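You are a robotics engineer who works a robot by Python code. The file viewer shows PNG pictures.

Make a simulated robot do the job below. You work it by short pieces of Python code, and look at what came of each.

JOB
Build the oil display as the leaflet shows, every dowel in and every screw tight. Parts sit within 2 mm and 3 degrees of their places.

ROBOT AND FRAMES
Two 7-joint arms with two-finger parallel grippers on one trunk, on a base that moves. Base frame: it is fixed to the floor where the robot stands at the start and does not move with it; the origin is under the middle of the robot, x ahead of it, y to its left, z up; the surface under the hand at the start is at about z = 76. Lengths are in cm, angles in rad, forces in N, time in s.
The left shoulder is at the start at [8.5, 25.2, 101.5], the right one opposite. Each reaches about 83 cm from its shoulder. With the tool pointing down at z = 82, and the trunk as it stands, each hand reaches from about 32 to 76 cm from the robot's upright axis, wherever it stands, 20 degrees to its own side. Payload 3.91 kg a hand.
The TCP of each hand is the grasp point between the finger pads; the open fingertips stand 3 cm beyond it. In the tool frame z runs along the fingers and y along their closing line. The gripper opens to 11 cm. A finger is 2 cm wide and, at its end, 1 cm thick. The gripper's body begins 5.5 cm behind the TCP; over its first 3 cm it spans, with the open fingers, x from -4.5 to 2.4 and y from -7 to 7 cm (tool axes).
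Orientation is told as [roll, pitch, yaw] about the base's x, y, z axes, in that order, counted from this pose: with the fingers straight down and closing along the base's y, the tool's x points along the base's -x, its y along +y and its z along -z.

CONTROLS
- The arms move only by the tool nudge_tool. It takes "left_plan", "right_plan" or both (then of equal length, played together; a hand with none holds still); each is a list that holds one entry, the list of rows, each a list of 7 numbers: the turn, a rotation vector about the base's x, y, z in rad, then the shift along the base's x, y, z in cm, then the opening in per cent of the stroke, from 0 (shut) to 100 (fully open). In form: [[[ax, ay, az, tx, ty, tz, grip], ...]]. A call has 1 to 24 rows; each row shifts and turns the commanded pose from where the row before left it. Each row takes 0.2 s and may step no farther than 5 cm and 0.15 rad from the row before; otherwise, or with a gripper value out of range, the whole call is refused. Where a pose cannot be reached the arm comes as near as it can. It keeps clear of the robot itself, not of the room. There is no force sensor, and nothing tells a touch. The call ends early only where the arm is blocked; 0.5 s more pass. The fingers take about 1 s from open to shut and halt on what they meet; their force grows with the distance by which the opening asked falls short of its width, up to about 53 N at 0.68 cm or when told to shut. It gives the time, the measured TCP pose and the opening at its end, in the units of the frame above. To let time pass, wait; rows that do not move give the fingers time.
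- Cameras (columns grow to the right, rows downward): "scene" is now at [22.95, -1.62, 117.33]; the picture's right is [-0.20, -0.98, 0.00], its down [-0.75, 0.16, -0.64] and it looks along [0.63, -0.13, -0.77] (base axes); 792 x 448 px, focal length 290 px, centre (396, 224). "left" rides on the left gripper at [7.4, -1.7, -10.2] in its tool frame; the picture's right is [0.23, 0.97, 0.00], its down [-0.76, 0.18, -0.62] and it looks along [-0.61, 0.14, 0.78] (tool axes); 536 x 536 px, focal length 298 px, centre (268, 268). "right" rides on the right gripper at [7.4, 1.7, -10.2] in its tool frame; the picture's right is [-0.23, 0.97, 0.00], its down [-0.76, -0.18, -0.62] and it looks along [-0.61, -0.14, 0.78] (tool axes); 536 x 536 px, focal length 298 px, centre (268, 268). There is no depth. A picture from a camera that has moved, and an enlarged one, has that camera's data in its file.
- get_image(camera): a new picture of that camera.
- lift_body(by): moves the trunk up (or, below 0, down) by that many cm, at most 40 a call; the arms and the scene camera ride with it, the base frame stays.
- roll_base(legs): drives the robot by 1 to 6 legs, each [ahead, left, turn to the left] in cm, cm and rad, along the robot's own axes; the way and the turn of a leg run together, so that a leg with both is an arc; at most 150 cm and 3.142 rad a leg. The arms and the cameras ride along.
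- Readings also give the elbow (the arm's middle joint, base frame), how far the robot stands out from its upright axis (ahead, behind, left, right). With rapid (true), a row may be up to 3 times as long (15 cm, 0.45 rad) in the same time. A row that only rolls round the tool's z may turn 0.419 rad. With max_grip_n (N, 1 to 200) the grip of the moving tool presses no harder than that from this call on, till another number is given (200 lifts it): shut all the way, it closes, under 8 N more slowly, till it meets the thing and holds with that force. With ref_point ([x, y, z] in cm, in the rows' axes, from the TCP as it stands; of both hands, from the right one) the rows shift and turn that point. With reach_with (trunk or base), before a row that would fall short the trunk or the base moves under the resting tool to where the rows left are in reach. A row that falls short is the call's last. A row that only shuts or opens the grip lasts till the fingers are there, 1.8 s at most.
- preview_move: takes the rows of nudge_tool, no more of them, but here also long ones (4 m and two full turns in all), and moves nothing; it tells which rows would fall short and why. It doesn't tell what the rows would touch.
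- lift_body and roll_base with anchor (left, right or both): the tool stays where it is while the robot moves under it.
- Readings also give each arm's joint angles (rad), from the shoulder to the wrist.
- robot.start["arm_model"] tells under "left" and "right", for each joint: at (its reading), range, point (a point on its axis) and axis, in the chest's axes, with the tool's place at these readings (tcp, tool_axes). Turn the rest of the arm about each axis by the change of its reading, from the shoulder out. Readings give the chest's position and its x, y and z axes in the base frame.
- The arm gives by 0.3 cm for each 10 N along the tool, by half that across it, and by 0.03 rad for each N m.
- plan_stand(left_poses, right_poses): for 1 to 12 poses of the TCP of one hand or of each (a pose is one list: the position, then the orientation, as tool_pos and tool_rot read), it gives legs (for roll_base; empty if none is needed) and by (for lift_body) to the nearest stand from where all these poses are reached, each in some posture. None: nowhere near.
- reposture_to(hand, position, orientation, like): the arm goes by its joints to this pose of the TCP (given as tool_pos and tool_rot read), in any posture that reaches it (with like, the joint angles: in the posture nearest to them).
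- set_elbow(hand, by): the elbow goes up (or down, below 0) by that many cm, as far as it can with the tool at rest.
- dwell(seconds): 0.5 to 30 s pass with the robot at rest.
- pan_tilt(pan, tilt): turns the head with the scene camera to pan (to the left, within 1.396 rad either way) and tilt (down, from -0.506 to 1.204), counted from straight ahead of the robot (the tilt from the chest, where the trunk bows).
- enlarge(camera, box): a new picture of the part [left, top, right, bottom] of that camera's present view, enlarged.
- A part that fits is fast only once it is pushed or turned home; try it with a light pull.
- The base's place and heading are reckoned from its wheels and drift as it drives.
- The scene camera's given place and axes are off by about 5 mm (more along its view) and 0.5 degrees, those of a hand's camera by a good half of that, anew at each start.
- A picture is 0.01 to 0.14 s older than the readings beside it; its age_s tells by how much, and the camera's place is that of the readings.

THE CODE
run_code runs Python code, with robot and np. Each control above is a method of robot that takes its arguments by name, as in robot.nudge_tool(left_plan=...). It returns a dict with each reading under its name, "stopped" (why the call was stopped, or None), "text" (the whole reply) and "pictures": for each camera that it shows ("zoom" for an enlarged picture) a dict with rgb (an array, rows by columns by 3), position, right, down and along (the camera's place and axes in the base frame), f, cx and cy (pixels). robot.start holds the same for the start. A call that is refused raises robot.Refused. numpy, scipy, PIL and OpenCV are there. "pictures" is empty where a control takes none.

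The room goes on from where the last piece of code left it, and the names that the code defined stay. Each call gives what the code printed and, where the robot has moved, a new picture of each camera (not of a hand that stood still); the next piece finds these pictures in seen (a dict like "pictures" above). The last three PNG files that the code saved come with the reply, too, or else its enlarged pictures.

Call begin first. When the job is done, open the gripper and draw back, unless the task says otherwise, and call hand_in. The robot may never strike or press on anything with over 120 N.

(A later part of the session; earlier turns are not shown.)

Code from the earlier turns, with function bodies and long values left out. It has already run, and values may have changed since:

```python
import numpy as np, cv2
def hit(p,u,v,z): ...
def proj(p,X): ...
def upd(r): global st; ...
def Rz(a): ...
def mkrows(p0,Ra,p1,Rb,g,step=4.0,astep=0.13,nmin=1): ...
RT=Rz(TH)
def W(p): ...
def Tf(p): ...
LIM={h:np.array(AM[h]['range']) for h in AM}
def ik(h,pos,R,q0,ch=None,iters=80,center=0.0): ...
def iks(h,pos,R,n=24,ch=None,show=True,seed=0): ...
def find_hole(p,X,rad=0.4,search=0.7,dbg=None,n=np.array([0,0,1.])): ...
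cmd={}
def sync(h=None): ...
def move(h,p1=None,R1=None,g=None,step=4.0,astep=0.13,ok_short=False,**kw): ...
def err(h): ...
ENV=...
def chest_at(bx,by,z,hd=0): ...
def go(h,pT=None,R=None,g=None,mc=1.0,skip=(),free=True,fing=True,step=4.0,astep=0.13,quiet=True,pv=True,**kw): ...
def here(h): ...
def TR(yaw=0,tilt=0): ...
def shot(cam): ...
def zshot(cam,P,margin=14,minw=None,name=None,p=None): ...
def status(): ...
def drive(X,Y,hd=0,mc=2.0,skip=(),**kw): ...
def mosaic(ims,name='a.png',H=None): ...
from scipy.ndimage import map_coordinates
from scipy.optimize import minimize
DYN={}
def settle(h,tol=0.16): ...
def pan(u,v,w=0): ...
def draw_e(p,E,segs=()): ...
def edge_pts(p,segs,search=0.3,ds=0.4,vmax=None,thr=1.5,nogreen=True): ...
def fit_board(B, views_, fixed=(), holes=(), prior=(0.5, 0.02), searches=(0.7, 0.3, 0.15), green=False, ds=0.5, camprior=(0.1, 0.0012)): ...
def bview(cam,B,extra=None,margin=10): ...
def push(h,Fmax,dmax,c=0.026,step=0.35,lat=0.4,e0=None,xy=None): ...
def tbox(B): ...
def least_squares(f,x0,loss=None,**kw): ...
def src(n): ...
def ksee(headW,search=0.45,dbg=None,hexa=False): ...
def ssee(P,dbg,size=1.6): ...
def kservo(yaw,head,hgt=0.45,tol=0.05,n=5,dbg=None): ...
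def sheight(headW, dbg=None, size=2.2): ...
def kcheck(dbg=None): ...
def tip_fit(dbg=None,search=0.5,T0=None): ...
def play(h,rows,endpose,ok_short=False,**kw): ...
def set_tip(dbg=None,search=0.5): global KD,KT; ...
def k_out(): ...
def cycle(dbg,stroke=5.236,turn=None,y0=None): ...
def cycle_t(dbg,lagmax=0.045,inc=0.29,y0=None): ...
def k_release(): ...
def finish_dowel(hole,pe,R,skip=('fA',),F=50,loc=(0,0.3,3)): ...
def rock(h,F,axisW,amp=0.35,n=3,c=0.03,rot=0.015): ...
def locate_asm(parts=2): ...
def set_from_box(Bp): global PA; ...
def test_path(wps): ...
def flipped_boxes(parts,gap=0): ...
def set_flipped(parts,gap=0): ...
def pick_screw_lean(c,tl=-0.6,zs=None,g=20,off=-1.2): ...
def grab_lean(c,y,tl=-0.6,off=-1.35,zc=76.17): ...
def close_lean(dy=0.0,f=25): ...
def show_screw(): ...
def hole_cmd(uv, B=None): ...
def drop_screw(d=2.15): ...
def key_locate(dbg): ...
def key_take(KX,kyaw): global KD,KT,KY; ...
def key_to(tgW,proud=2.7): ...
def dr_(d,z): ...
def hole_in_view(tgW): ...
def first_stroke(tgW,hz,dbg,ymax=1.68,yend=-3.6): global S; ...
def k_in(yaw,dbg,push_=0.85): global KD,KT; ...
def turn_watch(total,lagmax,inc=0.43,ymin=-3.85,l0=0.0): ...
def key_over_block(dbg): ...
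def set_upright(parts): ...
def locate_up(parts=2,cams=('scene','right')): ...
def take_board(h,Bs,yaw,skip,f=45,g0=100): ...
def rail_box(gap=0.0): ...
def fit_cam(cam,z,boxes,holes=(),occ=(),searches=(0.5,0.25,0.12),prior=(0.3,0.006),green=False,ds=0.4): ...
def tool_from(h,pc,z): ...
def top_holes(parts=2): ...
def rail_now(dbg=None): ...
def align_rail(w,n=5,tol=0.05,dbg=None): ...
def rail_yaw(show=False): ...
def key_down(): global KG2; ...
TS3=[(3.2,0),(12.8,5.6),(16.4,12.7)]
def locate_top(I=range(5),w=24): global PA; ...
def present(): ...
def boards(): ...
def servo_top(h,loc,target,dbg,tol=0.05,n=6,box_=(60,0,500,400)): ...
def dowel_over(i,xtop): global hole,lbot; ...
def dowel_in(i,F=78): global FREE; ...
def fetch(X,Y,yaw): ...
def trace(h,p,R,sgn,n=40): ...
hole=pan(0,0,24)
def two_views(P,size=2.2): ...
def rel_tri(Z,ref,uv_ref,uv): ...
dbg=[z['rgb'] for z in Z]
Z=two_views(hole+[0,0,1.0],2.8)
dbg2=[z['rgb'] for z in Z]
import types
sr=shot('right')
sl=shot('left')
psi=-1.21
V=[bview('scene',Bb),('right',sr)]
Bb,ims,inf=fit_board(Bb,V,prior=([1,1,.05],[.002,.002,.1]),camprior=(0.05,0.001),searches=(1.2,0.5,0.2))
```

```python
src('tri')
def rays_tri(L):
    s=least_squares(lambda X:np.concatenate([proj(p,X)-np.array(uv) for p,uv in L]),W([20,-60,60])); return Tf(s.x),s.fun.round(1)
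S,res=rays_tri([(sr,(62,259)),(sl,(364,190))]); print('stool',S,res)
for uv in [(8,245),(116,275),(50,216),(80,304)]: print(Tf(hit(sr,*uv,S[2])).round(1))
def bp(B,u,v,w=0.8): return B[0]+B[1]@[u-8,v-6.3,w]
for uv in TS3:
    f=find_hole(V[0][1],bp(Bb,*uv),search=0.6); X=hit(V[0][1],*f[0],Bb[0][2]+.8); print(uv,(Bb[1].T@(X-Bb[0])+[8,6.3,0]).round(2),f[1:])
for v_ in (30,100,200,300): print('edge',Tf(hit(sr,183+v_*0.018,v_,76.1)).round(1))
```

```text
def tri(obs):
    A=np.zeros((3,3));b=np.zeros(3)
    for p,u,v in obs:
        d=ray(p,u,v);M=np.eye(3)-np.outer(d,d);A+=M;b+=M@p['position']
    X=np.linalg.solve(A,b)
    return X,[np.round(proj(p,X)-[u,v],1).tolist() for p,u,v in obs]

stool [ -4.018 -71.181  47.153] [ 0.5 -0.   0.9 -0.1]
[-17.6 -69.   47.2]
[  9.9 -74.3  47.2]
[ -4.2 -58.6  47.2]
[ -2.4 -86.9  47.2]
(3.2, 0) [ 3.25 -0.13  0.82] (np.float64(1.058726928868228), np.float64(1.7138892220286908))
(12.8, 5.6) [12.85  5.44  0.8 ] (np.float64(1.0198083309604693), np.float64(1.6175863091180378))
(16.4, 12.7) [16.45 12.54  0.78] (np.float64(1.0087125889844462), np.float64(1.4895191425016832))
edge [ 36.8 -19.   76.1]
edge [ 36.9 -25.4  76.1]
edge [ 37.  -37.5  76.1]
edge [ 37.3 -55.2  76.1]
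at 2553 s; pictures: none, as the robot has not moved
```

```python
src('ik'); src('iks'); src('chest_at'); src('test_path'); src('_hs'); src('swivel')
print(robot.start['arm_model']['right'].keys() if isinstance(robot.start['arm_model']['right'],dict) else '')
def RP(psi,s):  # tool z along yaw psi, tool y = s*up
    z=np.array([np.cos(psi),np.sin(psi),0]); y=np.array([0,0,s*1.0]); return RT@np.c_[np.cross(y,z),y,z]
print('place',Tf(pan(0.5,6.3,24.8)))
for s_ in(1,-1):
    print(s_,'place',[(q[0].round(2).tolist(),round(q[2],2)) if isinstance(q,tuple) else q for q in [ik('right',pan(0.5,6.3,26),RP(1.158,s_),np.array([1.688, 0.951, -1.522, 1.892, -0.045, 0.634, -1.799+1.57*k])) for k in (-0.6,1)]])
```

```text
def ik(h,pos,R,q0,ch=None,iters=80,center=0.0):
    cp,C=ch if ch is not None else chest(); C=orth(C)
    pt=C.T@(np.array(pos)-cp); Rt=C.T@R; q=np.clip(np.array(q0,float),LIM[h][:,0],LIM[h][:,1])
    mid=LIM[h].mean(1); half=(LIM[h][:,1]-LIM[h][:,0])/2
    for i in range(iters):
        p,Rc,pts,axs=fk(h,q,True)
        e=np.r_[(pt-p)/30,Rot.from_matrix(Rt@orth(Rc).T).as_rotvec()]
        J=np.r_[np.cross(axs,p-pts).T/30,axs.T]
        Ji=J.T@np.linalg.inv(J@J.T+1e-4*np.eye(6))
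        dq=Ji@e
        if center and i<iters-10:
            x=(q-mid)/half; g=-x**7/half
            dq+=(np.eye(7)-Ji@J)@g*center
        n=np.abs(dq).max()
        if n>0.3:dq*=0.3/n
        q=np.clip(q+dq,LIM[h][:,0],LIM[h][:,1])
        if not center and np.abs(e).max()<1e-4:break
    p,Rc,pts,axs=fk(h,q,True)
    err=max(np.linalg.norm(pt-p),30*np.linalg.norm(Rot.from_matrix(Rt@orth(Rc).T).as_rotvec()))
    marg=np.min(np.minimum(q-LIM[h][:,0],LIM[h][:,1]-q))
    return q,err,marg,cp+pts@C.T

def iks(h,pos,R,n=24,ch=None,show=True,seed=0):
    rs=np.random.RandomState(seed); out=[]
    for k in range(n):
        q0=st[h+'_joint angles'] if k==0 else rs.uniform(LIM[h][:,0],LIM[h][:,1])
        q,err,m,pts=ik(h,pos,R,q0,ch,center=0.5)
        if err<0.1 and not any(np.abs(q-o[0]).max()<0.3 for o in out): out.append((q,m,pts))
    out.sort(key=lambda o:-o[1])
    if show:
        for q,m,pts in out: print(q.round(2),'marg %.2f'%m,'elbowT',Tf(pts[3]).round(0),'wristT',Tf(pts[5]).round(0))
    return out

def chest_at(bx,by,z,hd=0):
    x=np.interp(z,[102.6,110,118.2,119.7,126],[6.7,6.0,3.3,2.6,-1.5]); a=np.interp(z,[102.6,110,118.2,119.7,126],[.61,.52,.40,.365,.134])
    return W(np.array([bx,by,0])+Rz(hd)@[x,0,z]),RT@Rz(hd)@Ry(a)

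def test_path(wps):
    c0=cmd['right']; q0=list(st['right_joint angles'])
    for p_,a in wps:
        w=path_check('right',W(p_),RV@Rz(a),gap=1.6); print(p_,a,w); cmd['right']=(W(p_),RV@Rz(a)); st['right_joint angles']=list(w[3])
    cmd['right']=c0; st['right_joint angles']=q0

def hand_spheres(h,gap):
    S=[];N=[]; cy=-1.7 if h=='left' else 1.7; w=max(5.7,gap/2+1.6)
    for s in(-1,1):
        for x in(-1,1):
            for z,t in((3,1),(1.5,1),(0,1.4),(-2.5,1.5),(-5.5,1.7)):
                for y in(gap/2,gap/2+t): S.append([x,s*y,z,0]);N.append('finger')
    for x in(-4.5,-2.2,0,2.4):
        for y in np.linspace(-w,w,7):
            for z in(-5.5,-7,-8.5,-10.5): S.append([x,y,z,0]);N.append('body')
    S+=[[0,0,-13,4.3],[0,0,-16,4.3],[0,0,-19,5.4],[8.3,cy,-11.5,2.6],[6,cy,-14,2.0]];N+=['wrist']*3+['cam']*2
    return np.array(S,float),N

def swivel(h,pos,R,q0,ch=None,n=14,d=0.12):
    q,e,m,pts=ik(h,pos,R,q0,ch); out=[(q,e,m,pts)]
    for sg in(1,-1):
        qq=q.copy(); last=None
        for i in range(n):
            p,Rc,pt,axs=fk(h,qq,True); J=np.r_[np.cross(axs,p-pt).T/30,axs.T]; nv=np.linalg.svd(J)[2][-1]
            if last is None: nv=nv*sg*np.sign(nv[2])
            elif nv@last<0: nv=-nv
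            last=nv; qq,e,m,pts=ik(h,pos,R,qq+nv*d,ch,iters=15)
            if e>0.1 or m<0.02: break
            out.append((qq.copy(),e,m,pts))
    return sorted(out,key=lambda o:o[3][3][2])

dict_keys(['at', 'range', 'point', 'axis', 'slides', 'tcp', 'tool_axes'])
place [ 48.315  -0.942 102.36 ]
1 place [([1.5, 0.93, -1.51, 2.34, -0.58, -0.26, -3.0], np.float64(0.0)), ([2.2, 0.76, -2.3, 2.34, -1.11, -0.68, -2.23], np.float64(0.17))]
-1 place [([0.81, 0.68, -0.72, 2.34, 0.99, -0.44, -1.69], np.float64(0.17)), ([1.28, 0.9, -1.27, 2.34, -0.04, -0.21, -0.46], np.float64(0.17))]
at 2553 s; pictures: none, as the robot has not moved
```

```python
print(LIM['right'].round(2).tolist())
for bx,by,cz in [(7.9,2,116.8),(-5,2,116.8),(-5,2,108),(-12,2,112)]:
    ch=chest_at(bx,by,cz)
    for s_ in(1,-1):
        print('==',bx,by,cz,s_)
        for nm,p,psi in [('pick',W([32.5,-27,76.8]),0.4),('place',pan(0.5,6.3,25.5),1.158)]:
            o=iks('right',p,RP(psi,s_),n=12,ch=ch,show=False)
            print(nm,[(q.round(2).tolist(),round(float(m),2),Tf(pts[3]).round(0).tolist()) for q,m,pts in o[:2]])
```

```text
[[-1.15, 2.97], [-0.4, 2.57], [-2.57, 2.57], [0.03, 2.51], [-2.86, 2.86], [-2.01, 2.01], [-3.0, 3.0]]
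== 7.9 2 116.8 1
pick [([0.43, 1.2, -1.54, 1.96, 1.29, 1.27, 0.87], 0.56, [14.0, -53.0, 101.0]), ([0.69, 1.19, -1.85, 1.96, -1.79, -1.36, -2.3], 0.56, [17.0, -53.0, 101.0])]
place [([1.1, 0.86, -1.07, 2.34, 0.47, -0.23, 2.1], 0.17, [29.0, -47.0, 98.0]), ([1.9, 0.89, -1.96, 2.34, -1.01, -0.45, -2.45], 0.17, [36.0, -47.0, 113.0])]
== 7.9 2 116.8 -1
pick [([-0.51, 0.33, 0.1, 1.96, -0.31, 0.64, -1.03], 0.56, [-10.0, -34.0, 95.0]), ([-0.33, 0.99, -0.54, 1.96, 0.92, 0.88, -2.05], 0.56, [2.0, -50.0, 100.0])]
place [([1.26, 0.9, -1.25, 2.34, 0.0, -0.21, -0.51], 0.17, [31.0, -48.0, 101.0]), ([1.38, 0.92, -1.38, 2.34, -0.34, -0.22, -0.13], 0.17, [32.0, -48.0, 104.0])]
== -5 2 116.8 1
pick [([0.76, 1.14, -1.55, 1.86, 1.47, 1.05, 0.96], 0.66, [6.0, -52.0, 100.0]), ([0.18, 1.02, -0.79, 1.86, -1.95, -0.74, -2.09], 0.66, [-2.0, -51.0, 97.0])]
place [([1.6, 0.78, -1.47, 1.89, 0.68, 0.09, 2.14], 0.62, [25.0, -44.0, 106.0]), ([1.2, 0.66, -0.94, 1.89, -1.43, 0.31, -2.25], 0.62, [21.0, -42.0, 97.0])]
== -5 2 116.8 -1
pick [([-0.15, 0.38, 0.03, 1.86, -0.49, 0.43, -0.78], 0.66, [-14.0, -36.0, 88.0]), ([-0.01, 0.88, -0.49, 1.86, 0.94, 0.57, -1.93], 0.66, [-6.0, -48.0, 95.0])]
place [([1.54, 0.77, -1.4, 1.89, 0.19, 0.07, -0.54], 0.62, [24.0, -44.0, 105.0]), ([1.63, 0.78, -1.51, 1.89, 0.87, 0.11, -1.17], 0.62, [25.0, -44.0, 107.0])]
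== -5 2 108 1
pick [([1.27, 1.35, -1.95, 2.2, -1.55, -1.1, -2.33], 0.31, [9.0, -55.0, 99.0]), ([0.96, 1.37, -1.61, 2.2, 1.57, 1.03, 0.81], 0.31, [7.0, -55.0, 98.0])]
place [([1.85, 0.83, -1.37, 2.05, 0.95, -0.09, 2.03], 0.46, [27.0, -46.0, 101.0]), ([2.12, 0.84, -1.7, 2.05, -1.13, -0.13, -2.06], 0.46, [27.0, -46.0, 107.0])]
== -5 2 108 -1
pick [([-0.2, 0.51, 0.1, 2.2, -0.46, 0.23, -0.68], 0.31, [-15.0, -40.0, 84.0]), ([-0.2, 0.9, -0.14, 2.2, 1.07, 0.39, -2.08], 0.31, [-9.0, -49.0, 89.0])]
place [([1.94, 0.84, -1.48, 2.05, 0.2, -0.05, -0.33], 0.46, [27.0, -46.0, 103.0]), ([2.12, 0.84, -1.7, 2.05, -1.12, -0.13, 1.07], 0.46, [27.0, -46.0, 107.0])]
== -12 2 112 1
pick [([1.0, 1.19, -1.55, 1.94, 1.6, 0.91, 0.92], 0.57, [2.0, -53.0, 98.0]), ([0.25, 0.99, -0.57, 1.94, -1.87, -0.5, -2.13], 0.57, [-7.0, -50.0, 91.0])]
place [([2.0, 0.7, -1.72, 1.71, 0.84, 0.23, 2.21], 0.79, [22.0, -42.0, 109.0]), ([1.22, 0.39, -0.57, 1.71, -1.59, 0.69, -2.23], 0.77, [18.0, -34.0, 89.0])]
== -12 2 112 -1
pick [([0.05, 0.5, -0.03, 1.94, -0.59, 0.24, -0.56], 0.57, [-15.0, -39.0, 83.0]), ([0.13, 0.84, -0.34, 1.94, 0.99, 0.33, -1.94], 0.57, [-10.0, -47.0, 89.0])]
place [([1.84, 0.71, -1.51, 1.71, 0.18, 0.17, -0.36], 0.8, [22.0, -43.0, 105.0]), ([1.96, 0.71, -1.67, 1.71, 0.71, 0.21, -0.82], 0.8, [22.0, -43.0, 108.0])]
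at 2553 s; pictures: none, as the robot has not moved
```

```python
ENV.pop('B',None); DYN['B']=tbox(Bb)
def yawB(B): x=Tf(B[1][:,0]); return float(np.arctan2(x[1],x[0]))
cB=Tf(Bb[0]); psi=yawB(Bb)
go('right',(cB[0],cB[1],92),TR(psi),g=100); go('right',(cB[0],cB[1],81.4),skip=('fB',),step=3); settle('right')
pe=push('right',14,1.4,c=0.03,step=0.3); print(Tf(pe),here('right'))
zd=cmd['right'][0][2]
move('right',W([cB[0]-1.0,cB[1]-0.5,zd]),TR(psi+0.3),step=0.5,astep=0.06); print(err('right'))
z=bview('scene',Bb,margin=30); mosaic([z[1]['rgb']],'a.png')
```

```text
push (N,d,dx,dy) [(1, -0.05, 0.03, 0.01), (4, 0.17, -0.04, -0.11), (6, 0.39, 0.0, 0.08), (3, 0.74, -0.05, 0.1), (8, 0.87, -0.04, 0.05), (14, 0.87, -0.01, 0.07)]
[ 51.76  -23.661  80.57 ] [ 51.76  -23.661  80.123]
(array([-0.09,  0.22,  0.46]), array([ 0.001, -0.001, -0.01 ]))
at 2560 s; pictures: scene, right, a.png
```

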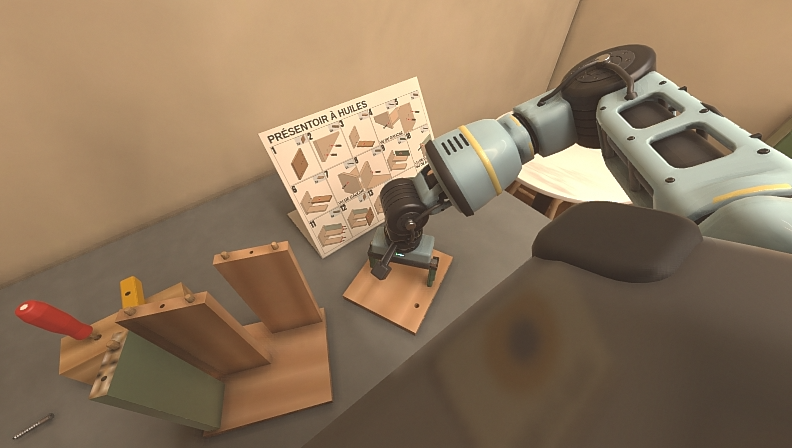

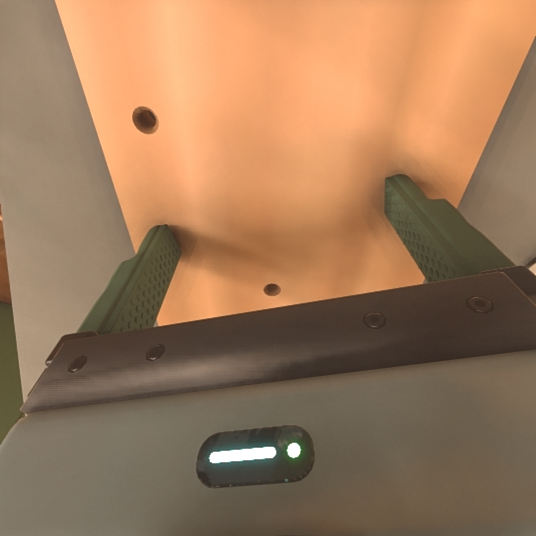

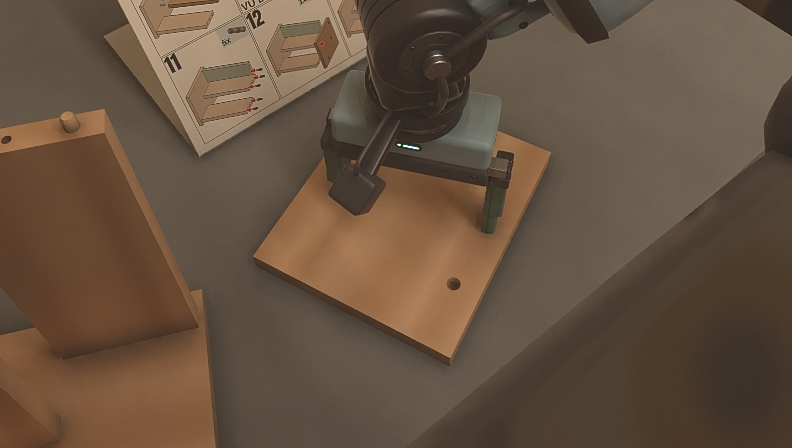

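```python
move('right',cmd['right'][0]+[0,0,3.5],step=1); sync('right')
def locB(c=None,psi=None,sr=1.5,cams=('scene',),pr=1.5):
    global Bb
    c=Tf(Bb[0]) if c is None else c; psi=yawB(Bb) if psi is None else psi
    B=(W([c[0],c[1],76.85]),RT@Rz(psi),np.array([10,8.5,0.8])); V=[bview(k,B,margin=22) if k=='scene' else (k,shot(k)) for k in cams]
    B,ims,inf=fit_board(B,V,prior=([pr,pr,.05],[.002,.002,.2]),camprior=(0.03,0.0006),searches=(sr,sr*.6,0.5,0.2))
    Bb=B; DYN['B']=tbox(Bb); print('B',Tf(B[0]).round(2),round(yawB(B),3),inf['n']); return ims
def push_turn(r,n,dpsi,off=-0.35,c=11,approach=True):
    # r: contact point in B's centred frame, n: inward normal
    r=np.array(r,float); n=np.array(n,float); C=Tf(Bb[0])[:2].copy(); psi=yawB(Bb); R2=lambda a:Rz(a)[:2,:2]
    F=R2(off)@n; tau=r[0]*F[1]-r[1]*F[0]; vc=F*c*c/tau
    if approach:
        p=C+R2(psi)@(r-n*2.0); go('right',(*p,max(here('right')[2],84)),TR(psi),g=0); go('right',(*p,79.55),step=2,mc=0.2); settle('right')
    N=int(abs(dpsi)/0.06)+1; rows=[]; p0,Ra=cmd['right']; z=Tf(p0)[2]
    for k in range(N+1):
        p=W([*(C+R2(psi)@(r-n*1.0)),z]); R=TR(psi); rows+=mkrows(p0,Ra,p,R,0,0.8,0.06); p0,Ra=p,R
        if k<N: C=C+R2(psi+dpsi/N/2)@vc*dpsi/N; psi+=dpsi/N
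    assert C[0]>41,C
    for i in range(0,len(rows),24): play('right',rows[i:i+24],(p0,Ra))
    print('expected',C.round(2),round(psi,3)); return C,psi
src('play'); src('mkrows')
mosaic(locB((50.8,-24.2),-1.17))
```

```text
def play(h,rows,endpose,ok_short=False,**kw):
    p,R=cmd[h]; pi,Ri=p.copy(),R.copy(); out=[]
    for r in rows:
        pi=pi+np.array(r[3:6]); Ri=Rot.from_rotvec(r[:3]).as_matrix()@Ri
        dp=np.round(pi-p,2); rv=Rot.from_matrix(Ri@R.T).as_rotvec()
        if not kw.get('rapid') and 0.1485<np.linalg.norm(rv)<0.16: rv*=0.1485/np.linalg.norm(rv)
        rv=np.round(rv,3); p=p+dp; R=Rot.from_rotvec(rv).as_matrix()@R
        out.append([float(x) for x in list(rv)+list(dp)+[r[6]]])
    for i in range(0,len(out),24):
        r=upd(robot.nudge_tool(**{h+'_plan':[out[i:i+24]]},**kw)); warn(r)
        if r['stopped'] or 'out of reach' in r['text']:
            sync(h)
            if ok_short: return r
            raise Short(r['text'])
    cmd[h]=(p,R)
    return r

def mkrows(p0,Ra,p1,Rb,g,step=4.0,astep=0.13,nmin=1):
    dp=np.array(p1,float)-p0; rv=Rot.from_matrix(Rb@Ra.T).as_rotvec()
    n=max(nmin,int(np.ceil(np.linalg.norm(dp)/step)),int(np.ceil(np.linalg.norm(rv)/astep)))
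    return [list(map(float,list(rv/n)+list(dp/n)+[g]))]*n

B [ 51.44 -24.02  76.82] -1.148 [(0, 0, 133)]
at 2561 s; pictures: scene, right, a.png
```

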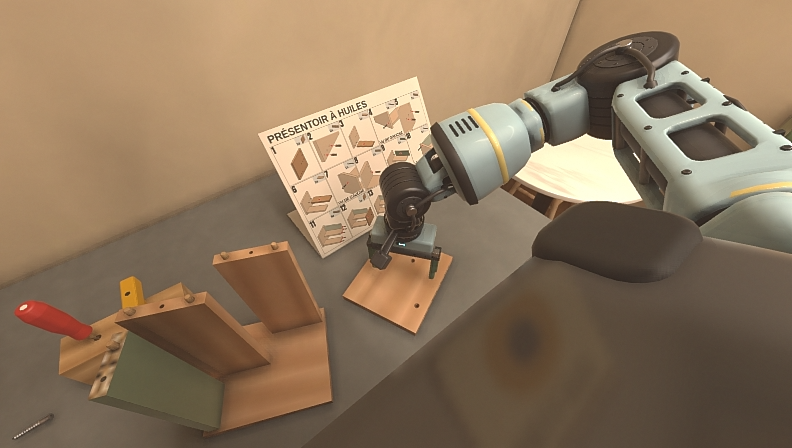

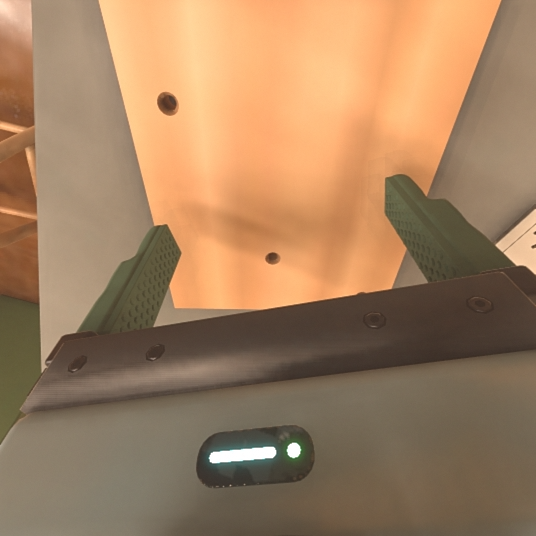

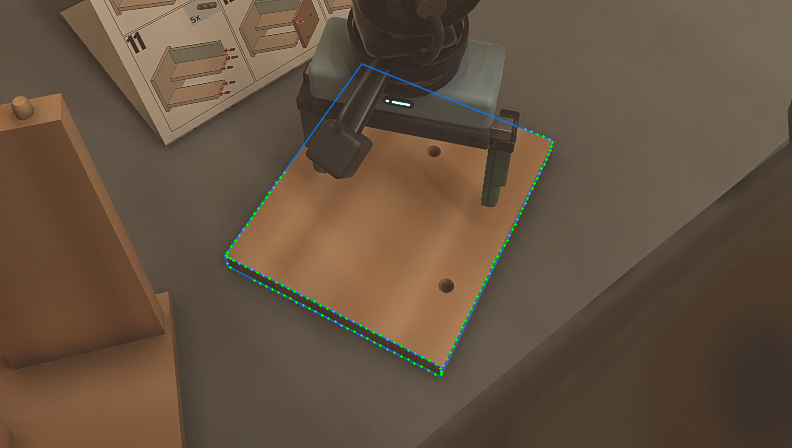

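```python
def dragB(d,du=0.0,dv=0.0,F=13):
    psi=yawB(Bb); c=Tf(bp(Bb,8+du,6.3+dv))
    go('right',(c[0],c[1],max(84,here('right')[2])),TR(psi),g=80); go('right',(c[0],c[1],81.2),skip=('fB',),step=2); settle('right')
    pe=push('right',F,1.3,c=0.03,step=0.3); d=np.array([d[0],d[1],0.]); d2=d*(1+0.4/np.linalg.norm(d))
    move('right',cmd['right'][0]+W(d2),step=1.0); move('right',cmd['right'][0]-W(d2-d)+[0,0,0.2]); move('right',cmd['right'][0]+[0,0,3.5],step=1); sync('right')
    return Tf(Bb[0])+d
c=dragB((-7,0),du=1,dv=1.5); ims=locB(c)
C,psi=push_turn((-10,-7.2),(1,0),0.5,off=-0.45)
ims+=locB(C,psi,sr=2.5,pr=3); mosaic(ims); status()
```

```text
push (N,d,dx,dy) [(-2, 0.07, -0.03, 0.0), (0, 0.3, 0.03, 0.02), (8, 0.35, 0.02, -0.09), (13, 0.35, 0.03, -0.09)]
B [ 45.51 -24.36  76.88] -1.159 [(0, 0, 44)]
expected [ 46.67 -29.77] -0.659
B [ 45.99 -28.55  76.84] -0.687 [(0, 0, 27)]
left [ 56.81  29.87 108.06] rpy [0.01 1.35 1.51] gap 2.46 q [1.086, 0.843, -0.262, 1.56, 2.264, -1.567, 2.04] elb [ 30.  51. 100.] [(11.5, 'rack', 'elbow'), (12.6, 's3', 'finger')]
right [ 33.72 -28.78  79.68] rpy [ 0.   -0.   -0.66] gap 0.0 q [1.82, 1.285, -2.173, 2.452, -2.236, 1.152, -1.155] elb [ 25. -55. 113.] [(-0.6, 'B', 'finger'), (9.2, 'table', 'body')]
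at 2575 s; pictures: scene, right, a.png
```

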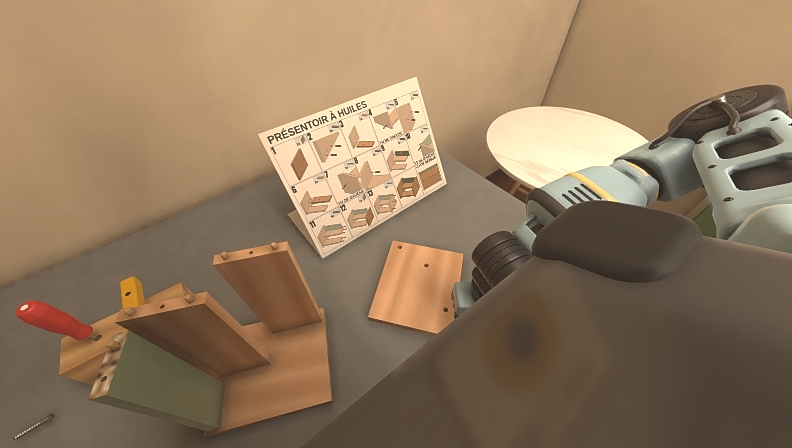

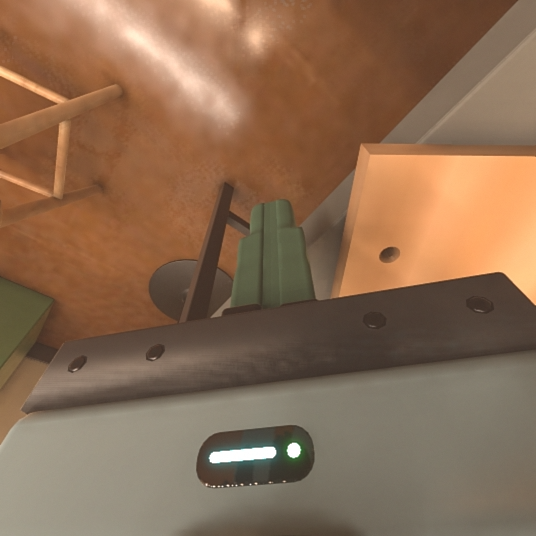

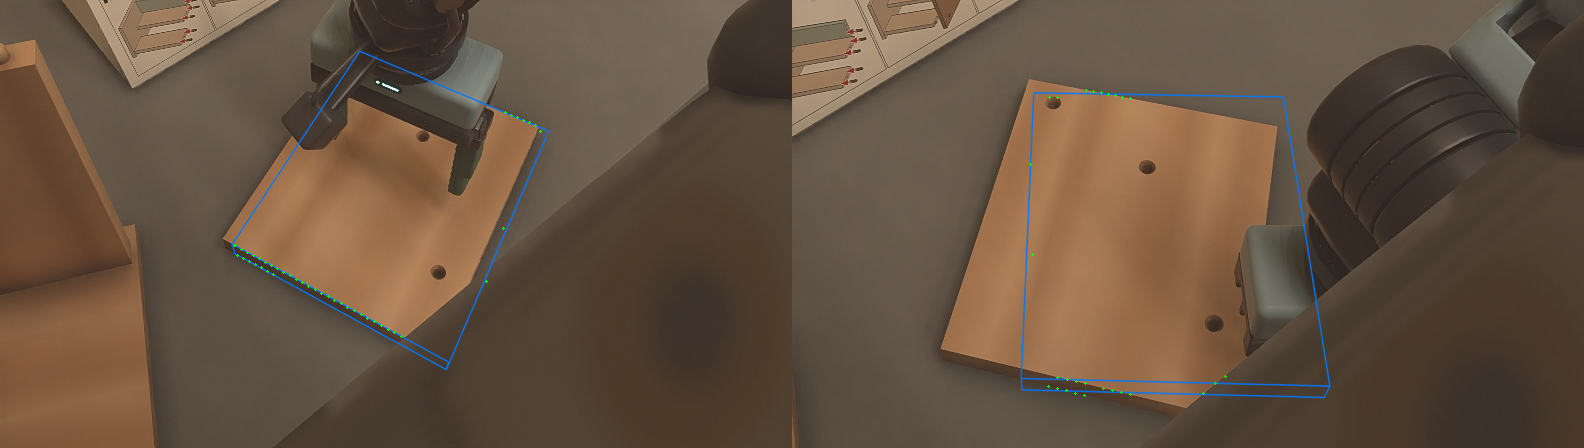

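```python
move('right',cmd['right'][0]+[0,0,8],step=2); go('right',(46,-44,92),TR(-0.9),skip=('B',))
drive(-5,2); upd(robot.pan_tilt(pan=-0.4,tilt=0.6)); sync()
def maskB(c,psi):
    B=(W([c[0],c[1],76.85]),RT@Rz(psi),np.array([10,8.5,0.8])); z=bview('scene',B,margin=25)[1]
    g=z['rgb'].astype(float); wood=(g[...,0]>1.38*g[...,1])&(g[...,0]>70); sat=(g[...,0]-g[...,2])/(g[...,0]+1); table=(sat<0.3)&(g[...,0]>60)
    S=cv2.GaussianBlur((wood*1.0-table*1.0).astype(np.float32),(0,0),2)
    U=np.stack(np.meshgrid(np.arange(-12.75,13,.5),np.arange(-11.25,11.5,.5)),-1).reshape(-1,2); ins=(np.abs(U[:,0])<10)&(np.abs(U[:,1])<8.5); keep=~((np.abs(U[:,0])<7)&(np.abs(U[:,1])<5.5)); U=U[keep]; sg=np.where(ins[keep],1,-1)
    def sc(x):
        P=W([x[0],x[1],77.65])+np.c_[U,np.zeros(len(U))]@(RT@Rz(x[2]/10)).T; uv=proj(z,P); return -(map_coordinates(S,[uv[:,1],uv[:,0]],order=1,cval=0)*sg).mean()
    x0=np.array([c[0],c[1],psi*10]); b=min((minimize(sc,x0+d,method='Nelder-Mead',options=dict(initial_simplex=x0+d+np.r_[np.zeros((1,3)),np.eye(3)*1.5],xatol=.03,fatol=1e-3)) for d in([0,0,0],[0,0,-2.5],[0,0,2.5])),key=lambda r:r.fun)
    print('mask',b.x.round(2),round(b.fun,2)); return b.x[:2],b.x[2]/10
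def findB(c=None,psi=None):
    c=Tf(Bb[0]) if c is None else c; psi=yawB(Bb) if psi is None else psi
    return locB(*maskB(c,psi),sr=0.8,pr=0.5)
mosaic(findB((47.5,-27),-0.95)); status()
```

```text
!! right hand out of reach, approached as far as the arm can: row 2 (row 2: joint 4 at its end (1 is at the shoulder); short by 1.1 cm and 0.0 rad)
Traceback (most recent call last):
  File "code268", line 1, in <module>
    move('right',cmd['right'][0]+[0,0,8],step=2); go('right',(46,-44,92),TR(-0.9),skip=('B',))
    ~~~~^^^^^^^^^^^^^^^^^^^^^^^^^^^^^^^^^^^^^^^^
  File "code26", line 27, in move
    return play(h,rows,(np.array(p1,float),R1),ok_short,**kw)
  File "code142", line 14, in play
    raise Short(r['text'])
Short: time: 2575.9
left_tool_pos: [62.75, 13.63, 108.04]
left_tool_rot: [0.011, 1.346, 1.242]
left_finger_gap: 2.46
left_joint angles: [1.086, 0.843, -0.262, 1.56, 2.264, -1.567, 2.04]
left_elbow: [42.48, 41.13, 99.85]
right_tool_pos: [25.0, -36.82, 82.56]
right_tool_rot: [0.002, 0.001, -0.93]
right_finger_gap: 0.0
right_joint angles: [1.88, 1.337, -2.131, 2.508, -2.15, 1.215, -1.197]
right_elbow: [7.55, -59.74, 113.61]
right hand out of reach, approached as far as the arm can: row 2 (row 2: joint 4 at its end (1 is at the shoulder); short by 1.1 cm and 0.0 rad)
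right joints allow a turn about the tool's z of: [4.189, -1.745]
trunk travel left (down, up): [-42.4, 9.1]
robot x, y, heading: [8.11, -0.12, -0.273]
stands out: [55.6, 28.0, 56.8, 63.9]
chest position: [11.77, -1.47, 117.27]
chest axes: [[0.8798, -0.245, -0.4073], [0.2683, 0.9633, 0.0], [0.3923, -0.1093, 0.9133]]
head pan, tilt: [-0.651, 0.85]
at 2576 s; pictures: scene, right
```

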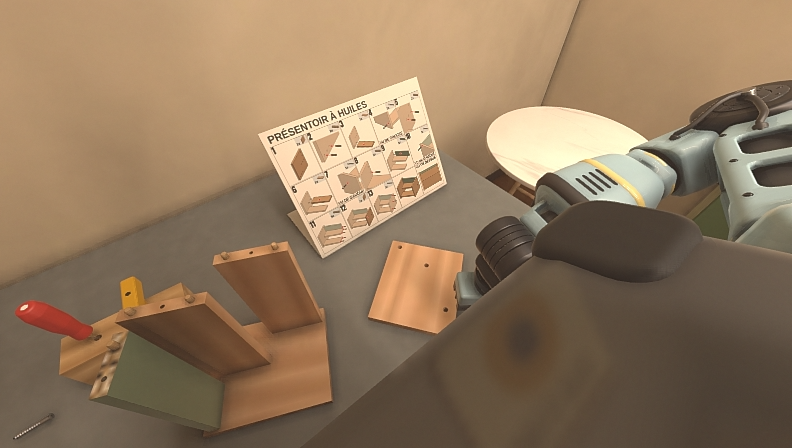

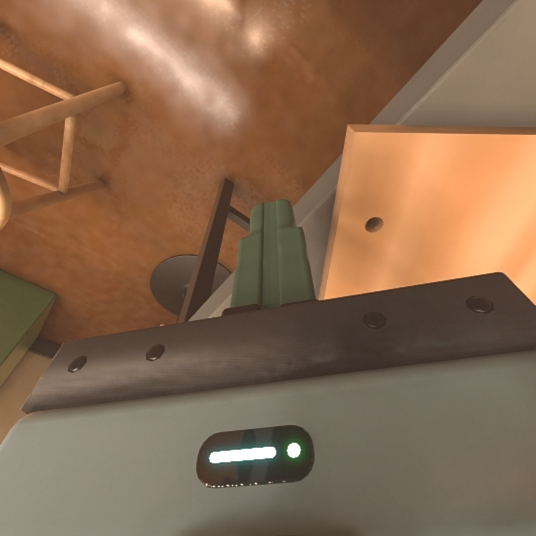

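```python
sync(); go('right',(42,-38,86),TR(-0.8),skip=('B',)); go('right',(52,-44,92),TR(-0.9),skip=('B',))
drive(-5,2); upd(robot.pan_tilt(pan=-0.4,tilt=0.6)); sync()
def maskB(c,psi):
    B=(W([c[0],c[1],76.85]),RT@Rz(psi),np.array([10,8.5,0.8])); z=bview('scene',B,margin=25)[1]
    g=z['rgb'].astype(float); wood=(g[...,0]>1.38*g[...,1])&(g[...,0]>70); sat=(g[...,0]-g[...,2])/(g[...,0]+1); table=(sat<0.3)&(g[...,0]>60)
    S=cv2.GaussianBlur((wood*1.0-table*1.0).astype(np.float32),(0,0),2)
    U=np.stack(np.meshgrid(np.arange(-12.75,13,.5),np.arange(-11.25,11.5,.5)),-1).reshape(-1,2); ins=(np.abs(U[:,0])<10)&(np.abs(U[:,1])<8.5); keep=~((np.abs(U[:,0])<7)&(np.abs(U[:,1])<5.5)); U=U[keep]; sg=np.where(ins[keep],1,-1)
    def sc(x):
        P=W([x[0],x[1],77.65])+np.c_[U,np.zeros(len(U))]@(RT@Rz(x[2]/10)).T; uv=proj(z,P); return -(map_coordinates(S,[uv[:,1],uv[:,0]],order=1,cval=0)*sg).mean()
    x0=np.array([c[0],c[1],psi*10]); b=min((minimize(sc,x0+d,method='Nelder-Mead',options=dict(initial_simplex=x0+d+np.r_[np.zeros((1,3)),np.eye(3)*1.5],xatol=.03,fatol=1e-3)) for d in([0,0,0],[0,0,-2.5],[0,0,2.5])),key=lambda r:r.fun)
    print('mask',b.x.round(2),round(b.fun,2)); return b.x[:2],b.x[2]/10
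def findB(c=None,psi=None):
    c=Tf(Bb[0]) if c is None else c; psi=yawB(Bb) if psi is None else psi
    return locB(*maskB(c,psi),sr=0.8,pr=0.5)
mosaic(findB((47.5,-27),-0.95)); status()
```

```text
base [-5.193  1.707 -0.002]
mask [ 47.37 -25.92  -9.14] -0.75
B [ 47.36 -26.07  76.86] -0.903 [(0, 0, 188)]
left [ 44.14  29.78 108.11] rpy [0.01 1.35 1.51] gap 2.46 q [1.094, 0.845, -0.26, 1.566, 2.265, -1.567, 2.049] elb [ 17.  51. 100.] [(10.7, 's3', 'finger'), (11.2, 'rack', 'elbow')]
right [ 39.15 -43.97  92.12] rpy [-0.   0.  -0.9] gap 0.0 q [2.176, 1.34, -1.932, 1.827, -1.578, 1.384, -1.766] elb [ 11. -55. 117.] [(14.0, 'B', 'finger'), (21.6, 'table', 'body')]
at 2581 s; pictures: scene, right, left, a.png
```

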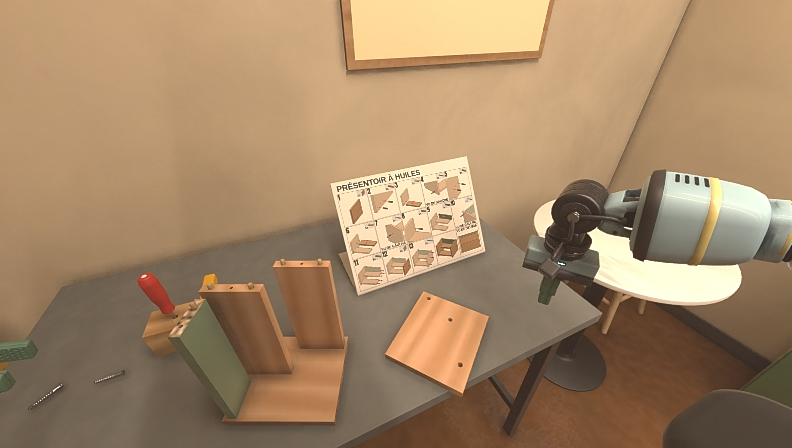

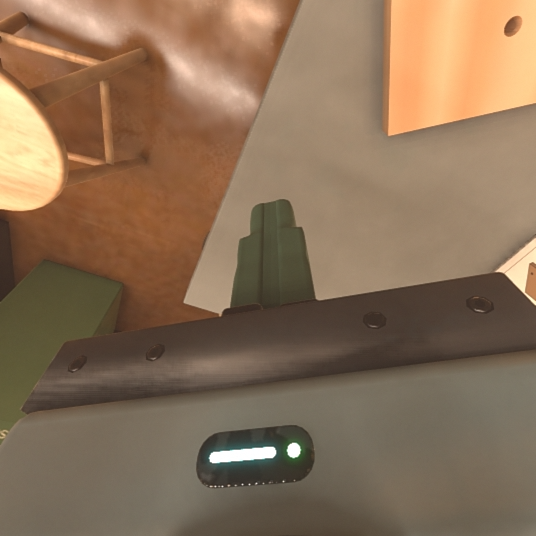

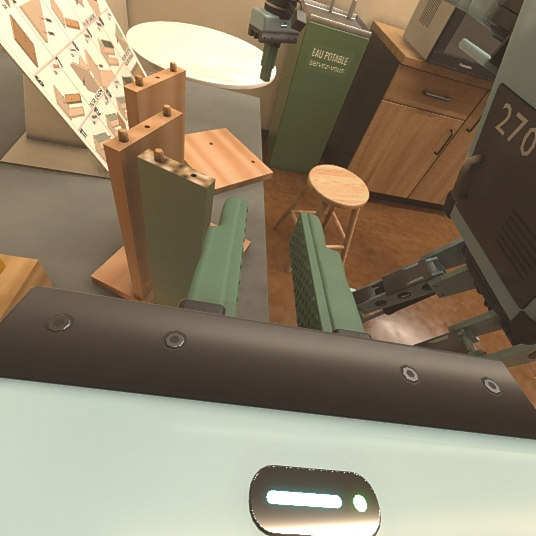

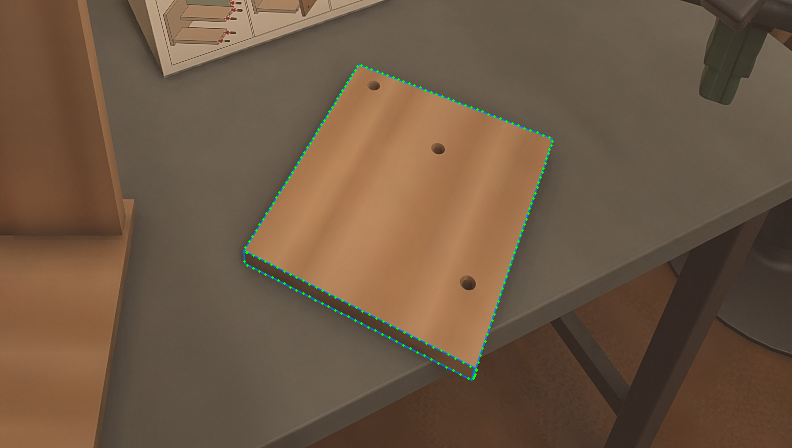

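```python
ims=[]
for k in range(2):
    C,psi=push_turn((-10,-6.3),(1,0),0.35,off=-0.3,c=9)
    move('right',cmd['right'][0]-1.5*Bb[1][:,0]+[0,0,0.3],step=1); go('right',here('right')+[0,0,4.5],skip=('B',))
    ims+=findB(C,psi)
mosaic(ims); status()
```

```text
expected [ 48.98 -28.76] -0.553
mask [ 49.59 -28.27  -5.77] -0.6
B [ 49.5  -28.45  76.88] -0.588 [(0, 0, 108)]
expected [ 51.88 -30.5 ] -0.238
mask [ 52.04 -29.72  -2.84] -0.8
B [ 52.11 -30.15  76.87] -0.276 [(0, 0, 138)]
left [ 44.15  29.78 108.1 ] rpy [0.01 1.35 1.51] gap 2.46 q [1.089, 0.843, -0.262, 1.562, 2.264, -1.567, 2.044] elb [ 17.  51. 100.] [(10.6, 's3', 'finger'), (11.3, 'rack', 'elbow')]
right [ 38.47 -33.15  84.48] rpy [ 0.   -0.   -0.24] gap 0.0 q [2.054, 1.119, -2.054, 1.946, -1.707, 1.159, -2.056] elb [ 18. -52. 116.] [(4.0, 'B', 'finger'), (14.0, 'table', 'body')]
at 2598 s; pictures: scene, right, a.png
```

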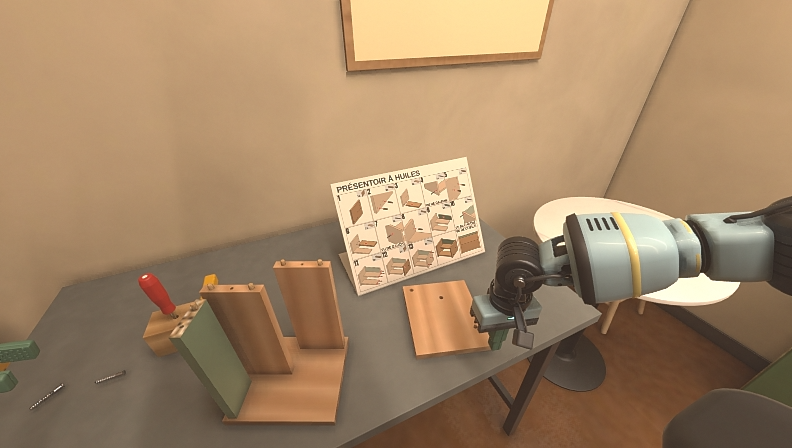

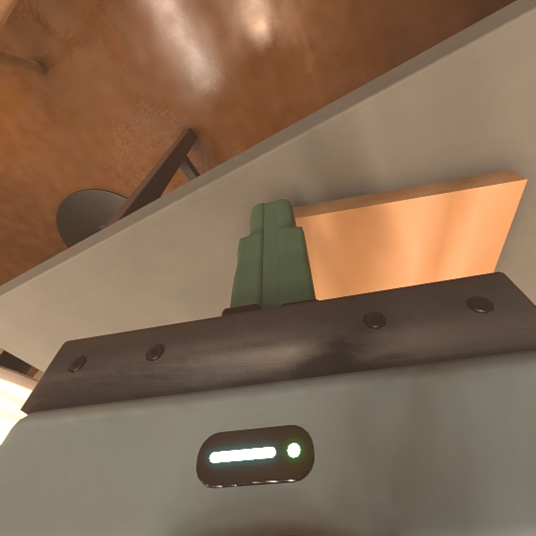

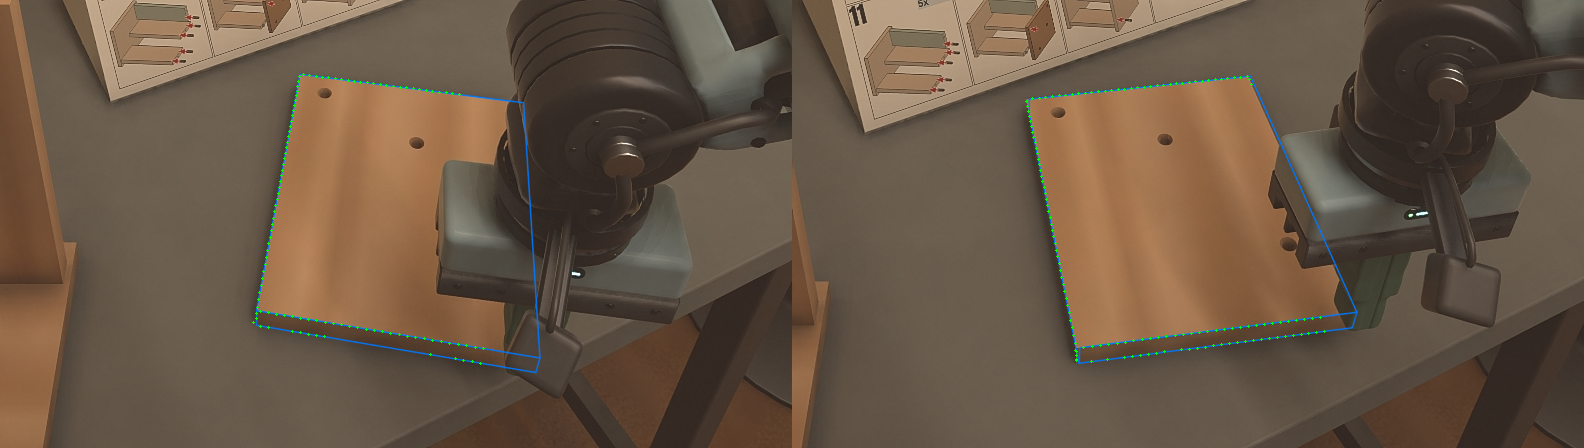

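```python
c=dragB((-7,1.5)); go('right',here('right')+[-6,-8,3],skip=('B',)); ims=findB(c)
for k in range(2):
    C,psi=push_turn((-10,-6.3),(1,0),0.33,off=-0.3,c=9.3)
    move('right',cmd['right'][0]-1.5*Bb[1][:,0]+[0,0,0.3],step=1); go('right',here('right')+[0,0,4.5],skip=('B',))
    ims+=findB(C,psi)
mosaic(ims,H=330); status()
```

```text
push (N,d,dx,dy) [(1, -0.03, 0.03, -0.03), (0, 0.31, -0.03, -0.18), (0, 0.6, -0.11, -0.08), (9, 0.63, -0.1, -0.08), (10, 0.73, -0.18, 0.03)]
mask [ 45.64 -28.32  -2.81] -0.64
B [ 45.36 -28.72  76.74] -0.278 [(0, 0, 170)]
expected [ 48.26 -29.99] 0.052
mask [ 48.2  -28.92   0.26] -0.8
B [ 48.27 -28.96  76.9 ] 0.026 [(0, 0, 186)]
settle [-0.2   0.14 -0.06] -> [ 0.17 -0.15  0.01]
expected [ 51.41 -29.3 ] 0.356
mask [ 51.34 -28.48   3.24] -0.82
B [ 51.32 -28.6   76.91] 0.33 [(0, 0, 222)]
left [ 44.21  29.66 108.1 ] rpy [0.01 1.35 1.51] gap 2.46 q [1.1, 0.845, -0.258, 1.567, 2.267, -1.566, 2.053] elb [ 17.  51. 100.] [(10.5, 's3', 'finger'), (11.2, 'rack', 'elbow')]
right [ 41.88 -39.11  84.22] rpy [-0.   -0.    0.36] gap 0.0 q [2.105, 1.136, -2.098, 1.751, -1.606, 1.138, -2.887] elb [ 17. -53. 116.] [(3.7, 'B', 'finger'), (13.7, 'table', 'body')]
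at 2622 s; pictures: scene, right, a.png
```

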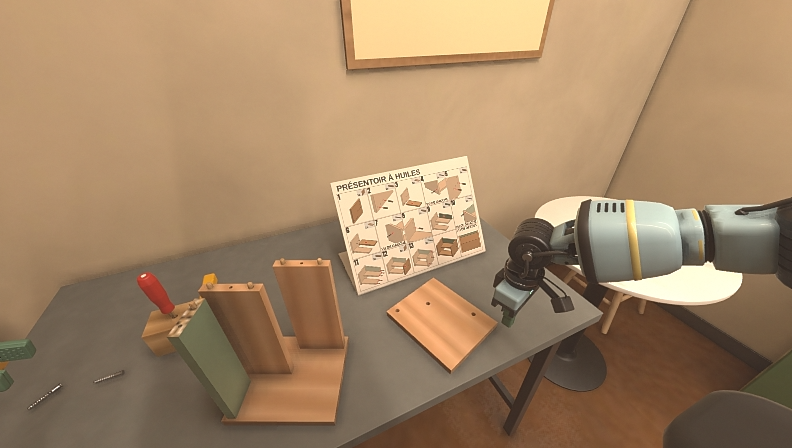

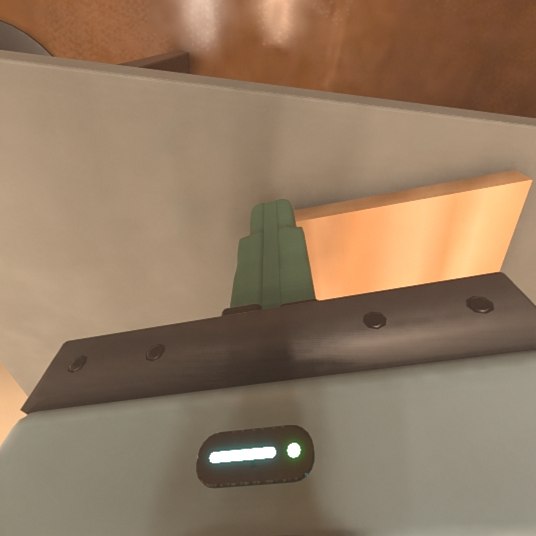

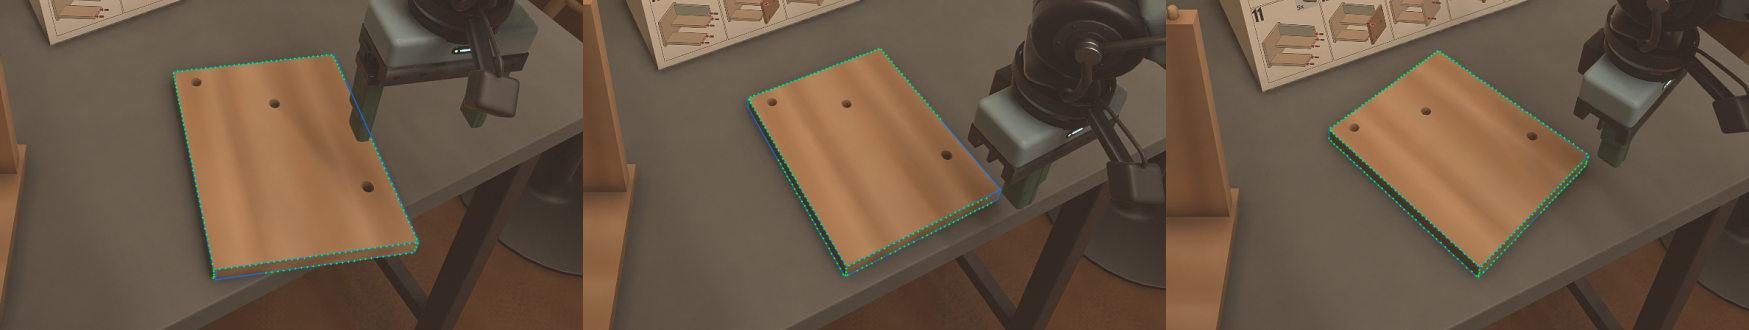

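```python
z=zshot('scene',[W([36.5,-45,76]),W([36.5,-12,76]),W([45,-28,76])],margin=12)
E=edge_pts(z,[(W([36.6,-45,76.08]),W([36.6,-12,76.08]))],search=1.0,ds=2.0)
print([Tf(hit(z,*e[2],76.08))[:2].round(2).tolist() for e in E]); d=draw_e(z,E)
go('right',(46,-34,88),TR(-0.6))
psi=yawB(Bb); c=Tf(bp(Bb,12.0,6.3)); go('right',(c[0],c[1],86),TR(psi-np.pi/2),g=45); go('right',(c[0],c[1],81.2),skip=('fB',),step=2); settle('right')
pe=push('right',13,1.3,c=0.03,step=0.3); move('right',cmd['right'][0]+W([-8,1.5,0]),step=1.0)
ims=findB(Tf(Bb[0])+[-7.5,1.5,0]); mosaic([d]+ims)
```

```text
[[35.8, -43.66], [35.76, -41.61], [36.77, -37.83], [36.73, -35.75], [36.73, -33.69], [36.67, -31.61], [36.62, -29.53], [36.62, -27.47], [36.56, -25.4], [36.55, -23.34], [36.48, -21.27], [36.44, -19.21], [36.44, -17.16], [36.37, -15.1], [36.37, -13.04]]
push (N,d,dx,dy) [(1, -0.03, 0.05, -0.03), (-2, 0.39, 0.02, 0.08), (0, 0.58, 0.07, -0.04), (5, 0.75, -0.01, 0.02), (13, 0.76, 0.0, 0.02)]
mask [ 44.05 -26.57   4.06] -0.39
B [ 43.62 -27.05  76.93] 0.346 [(0, 0, 157)]
at 2632 s; pictures: scene, right, a.png
```

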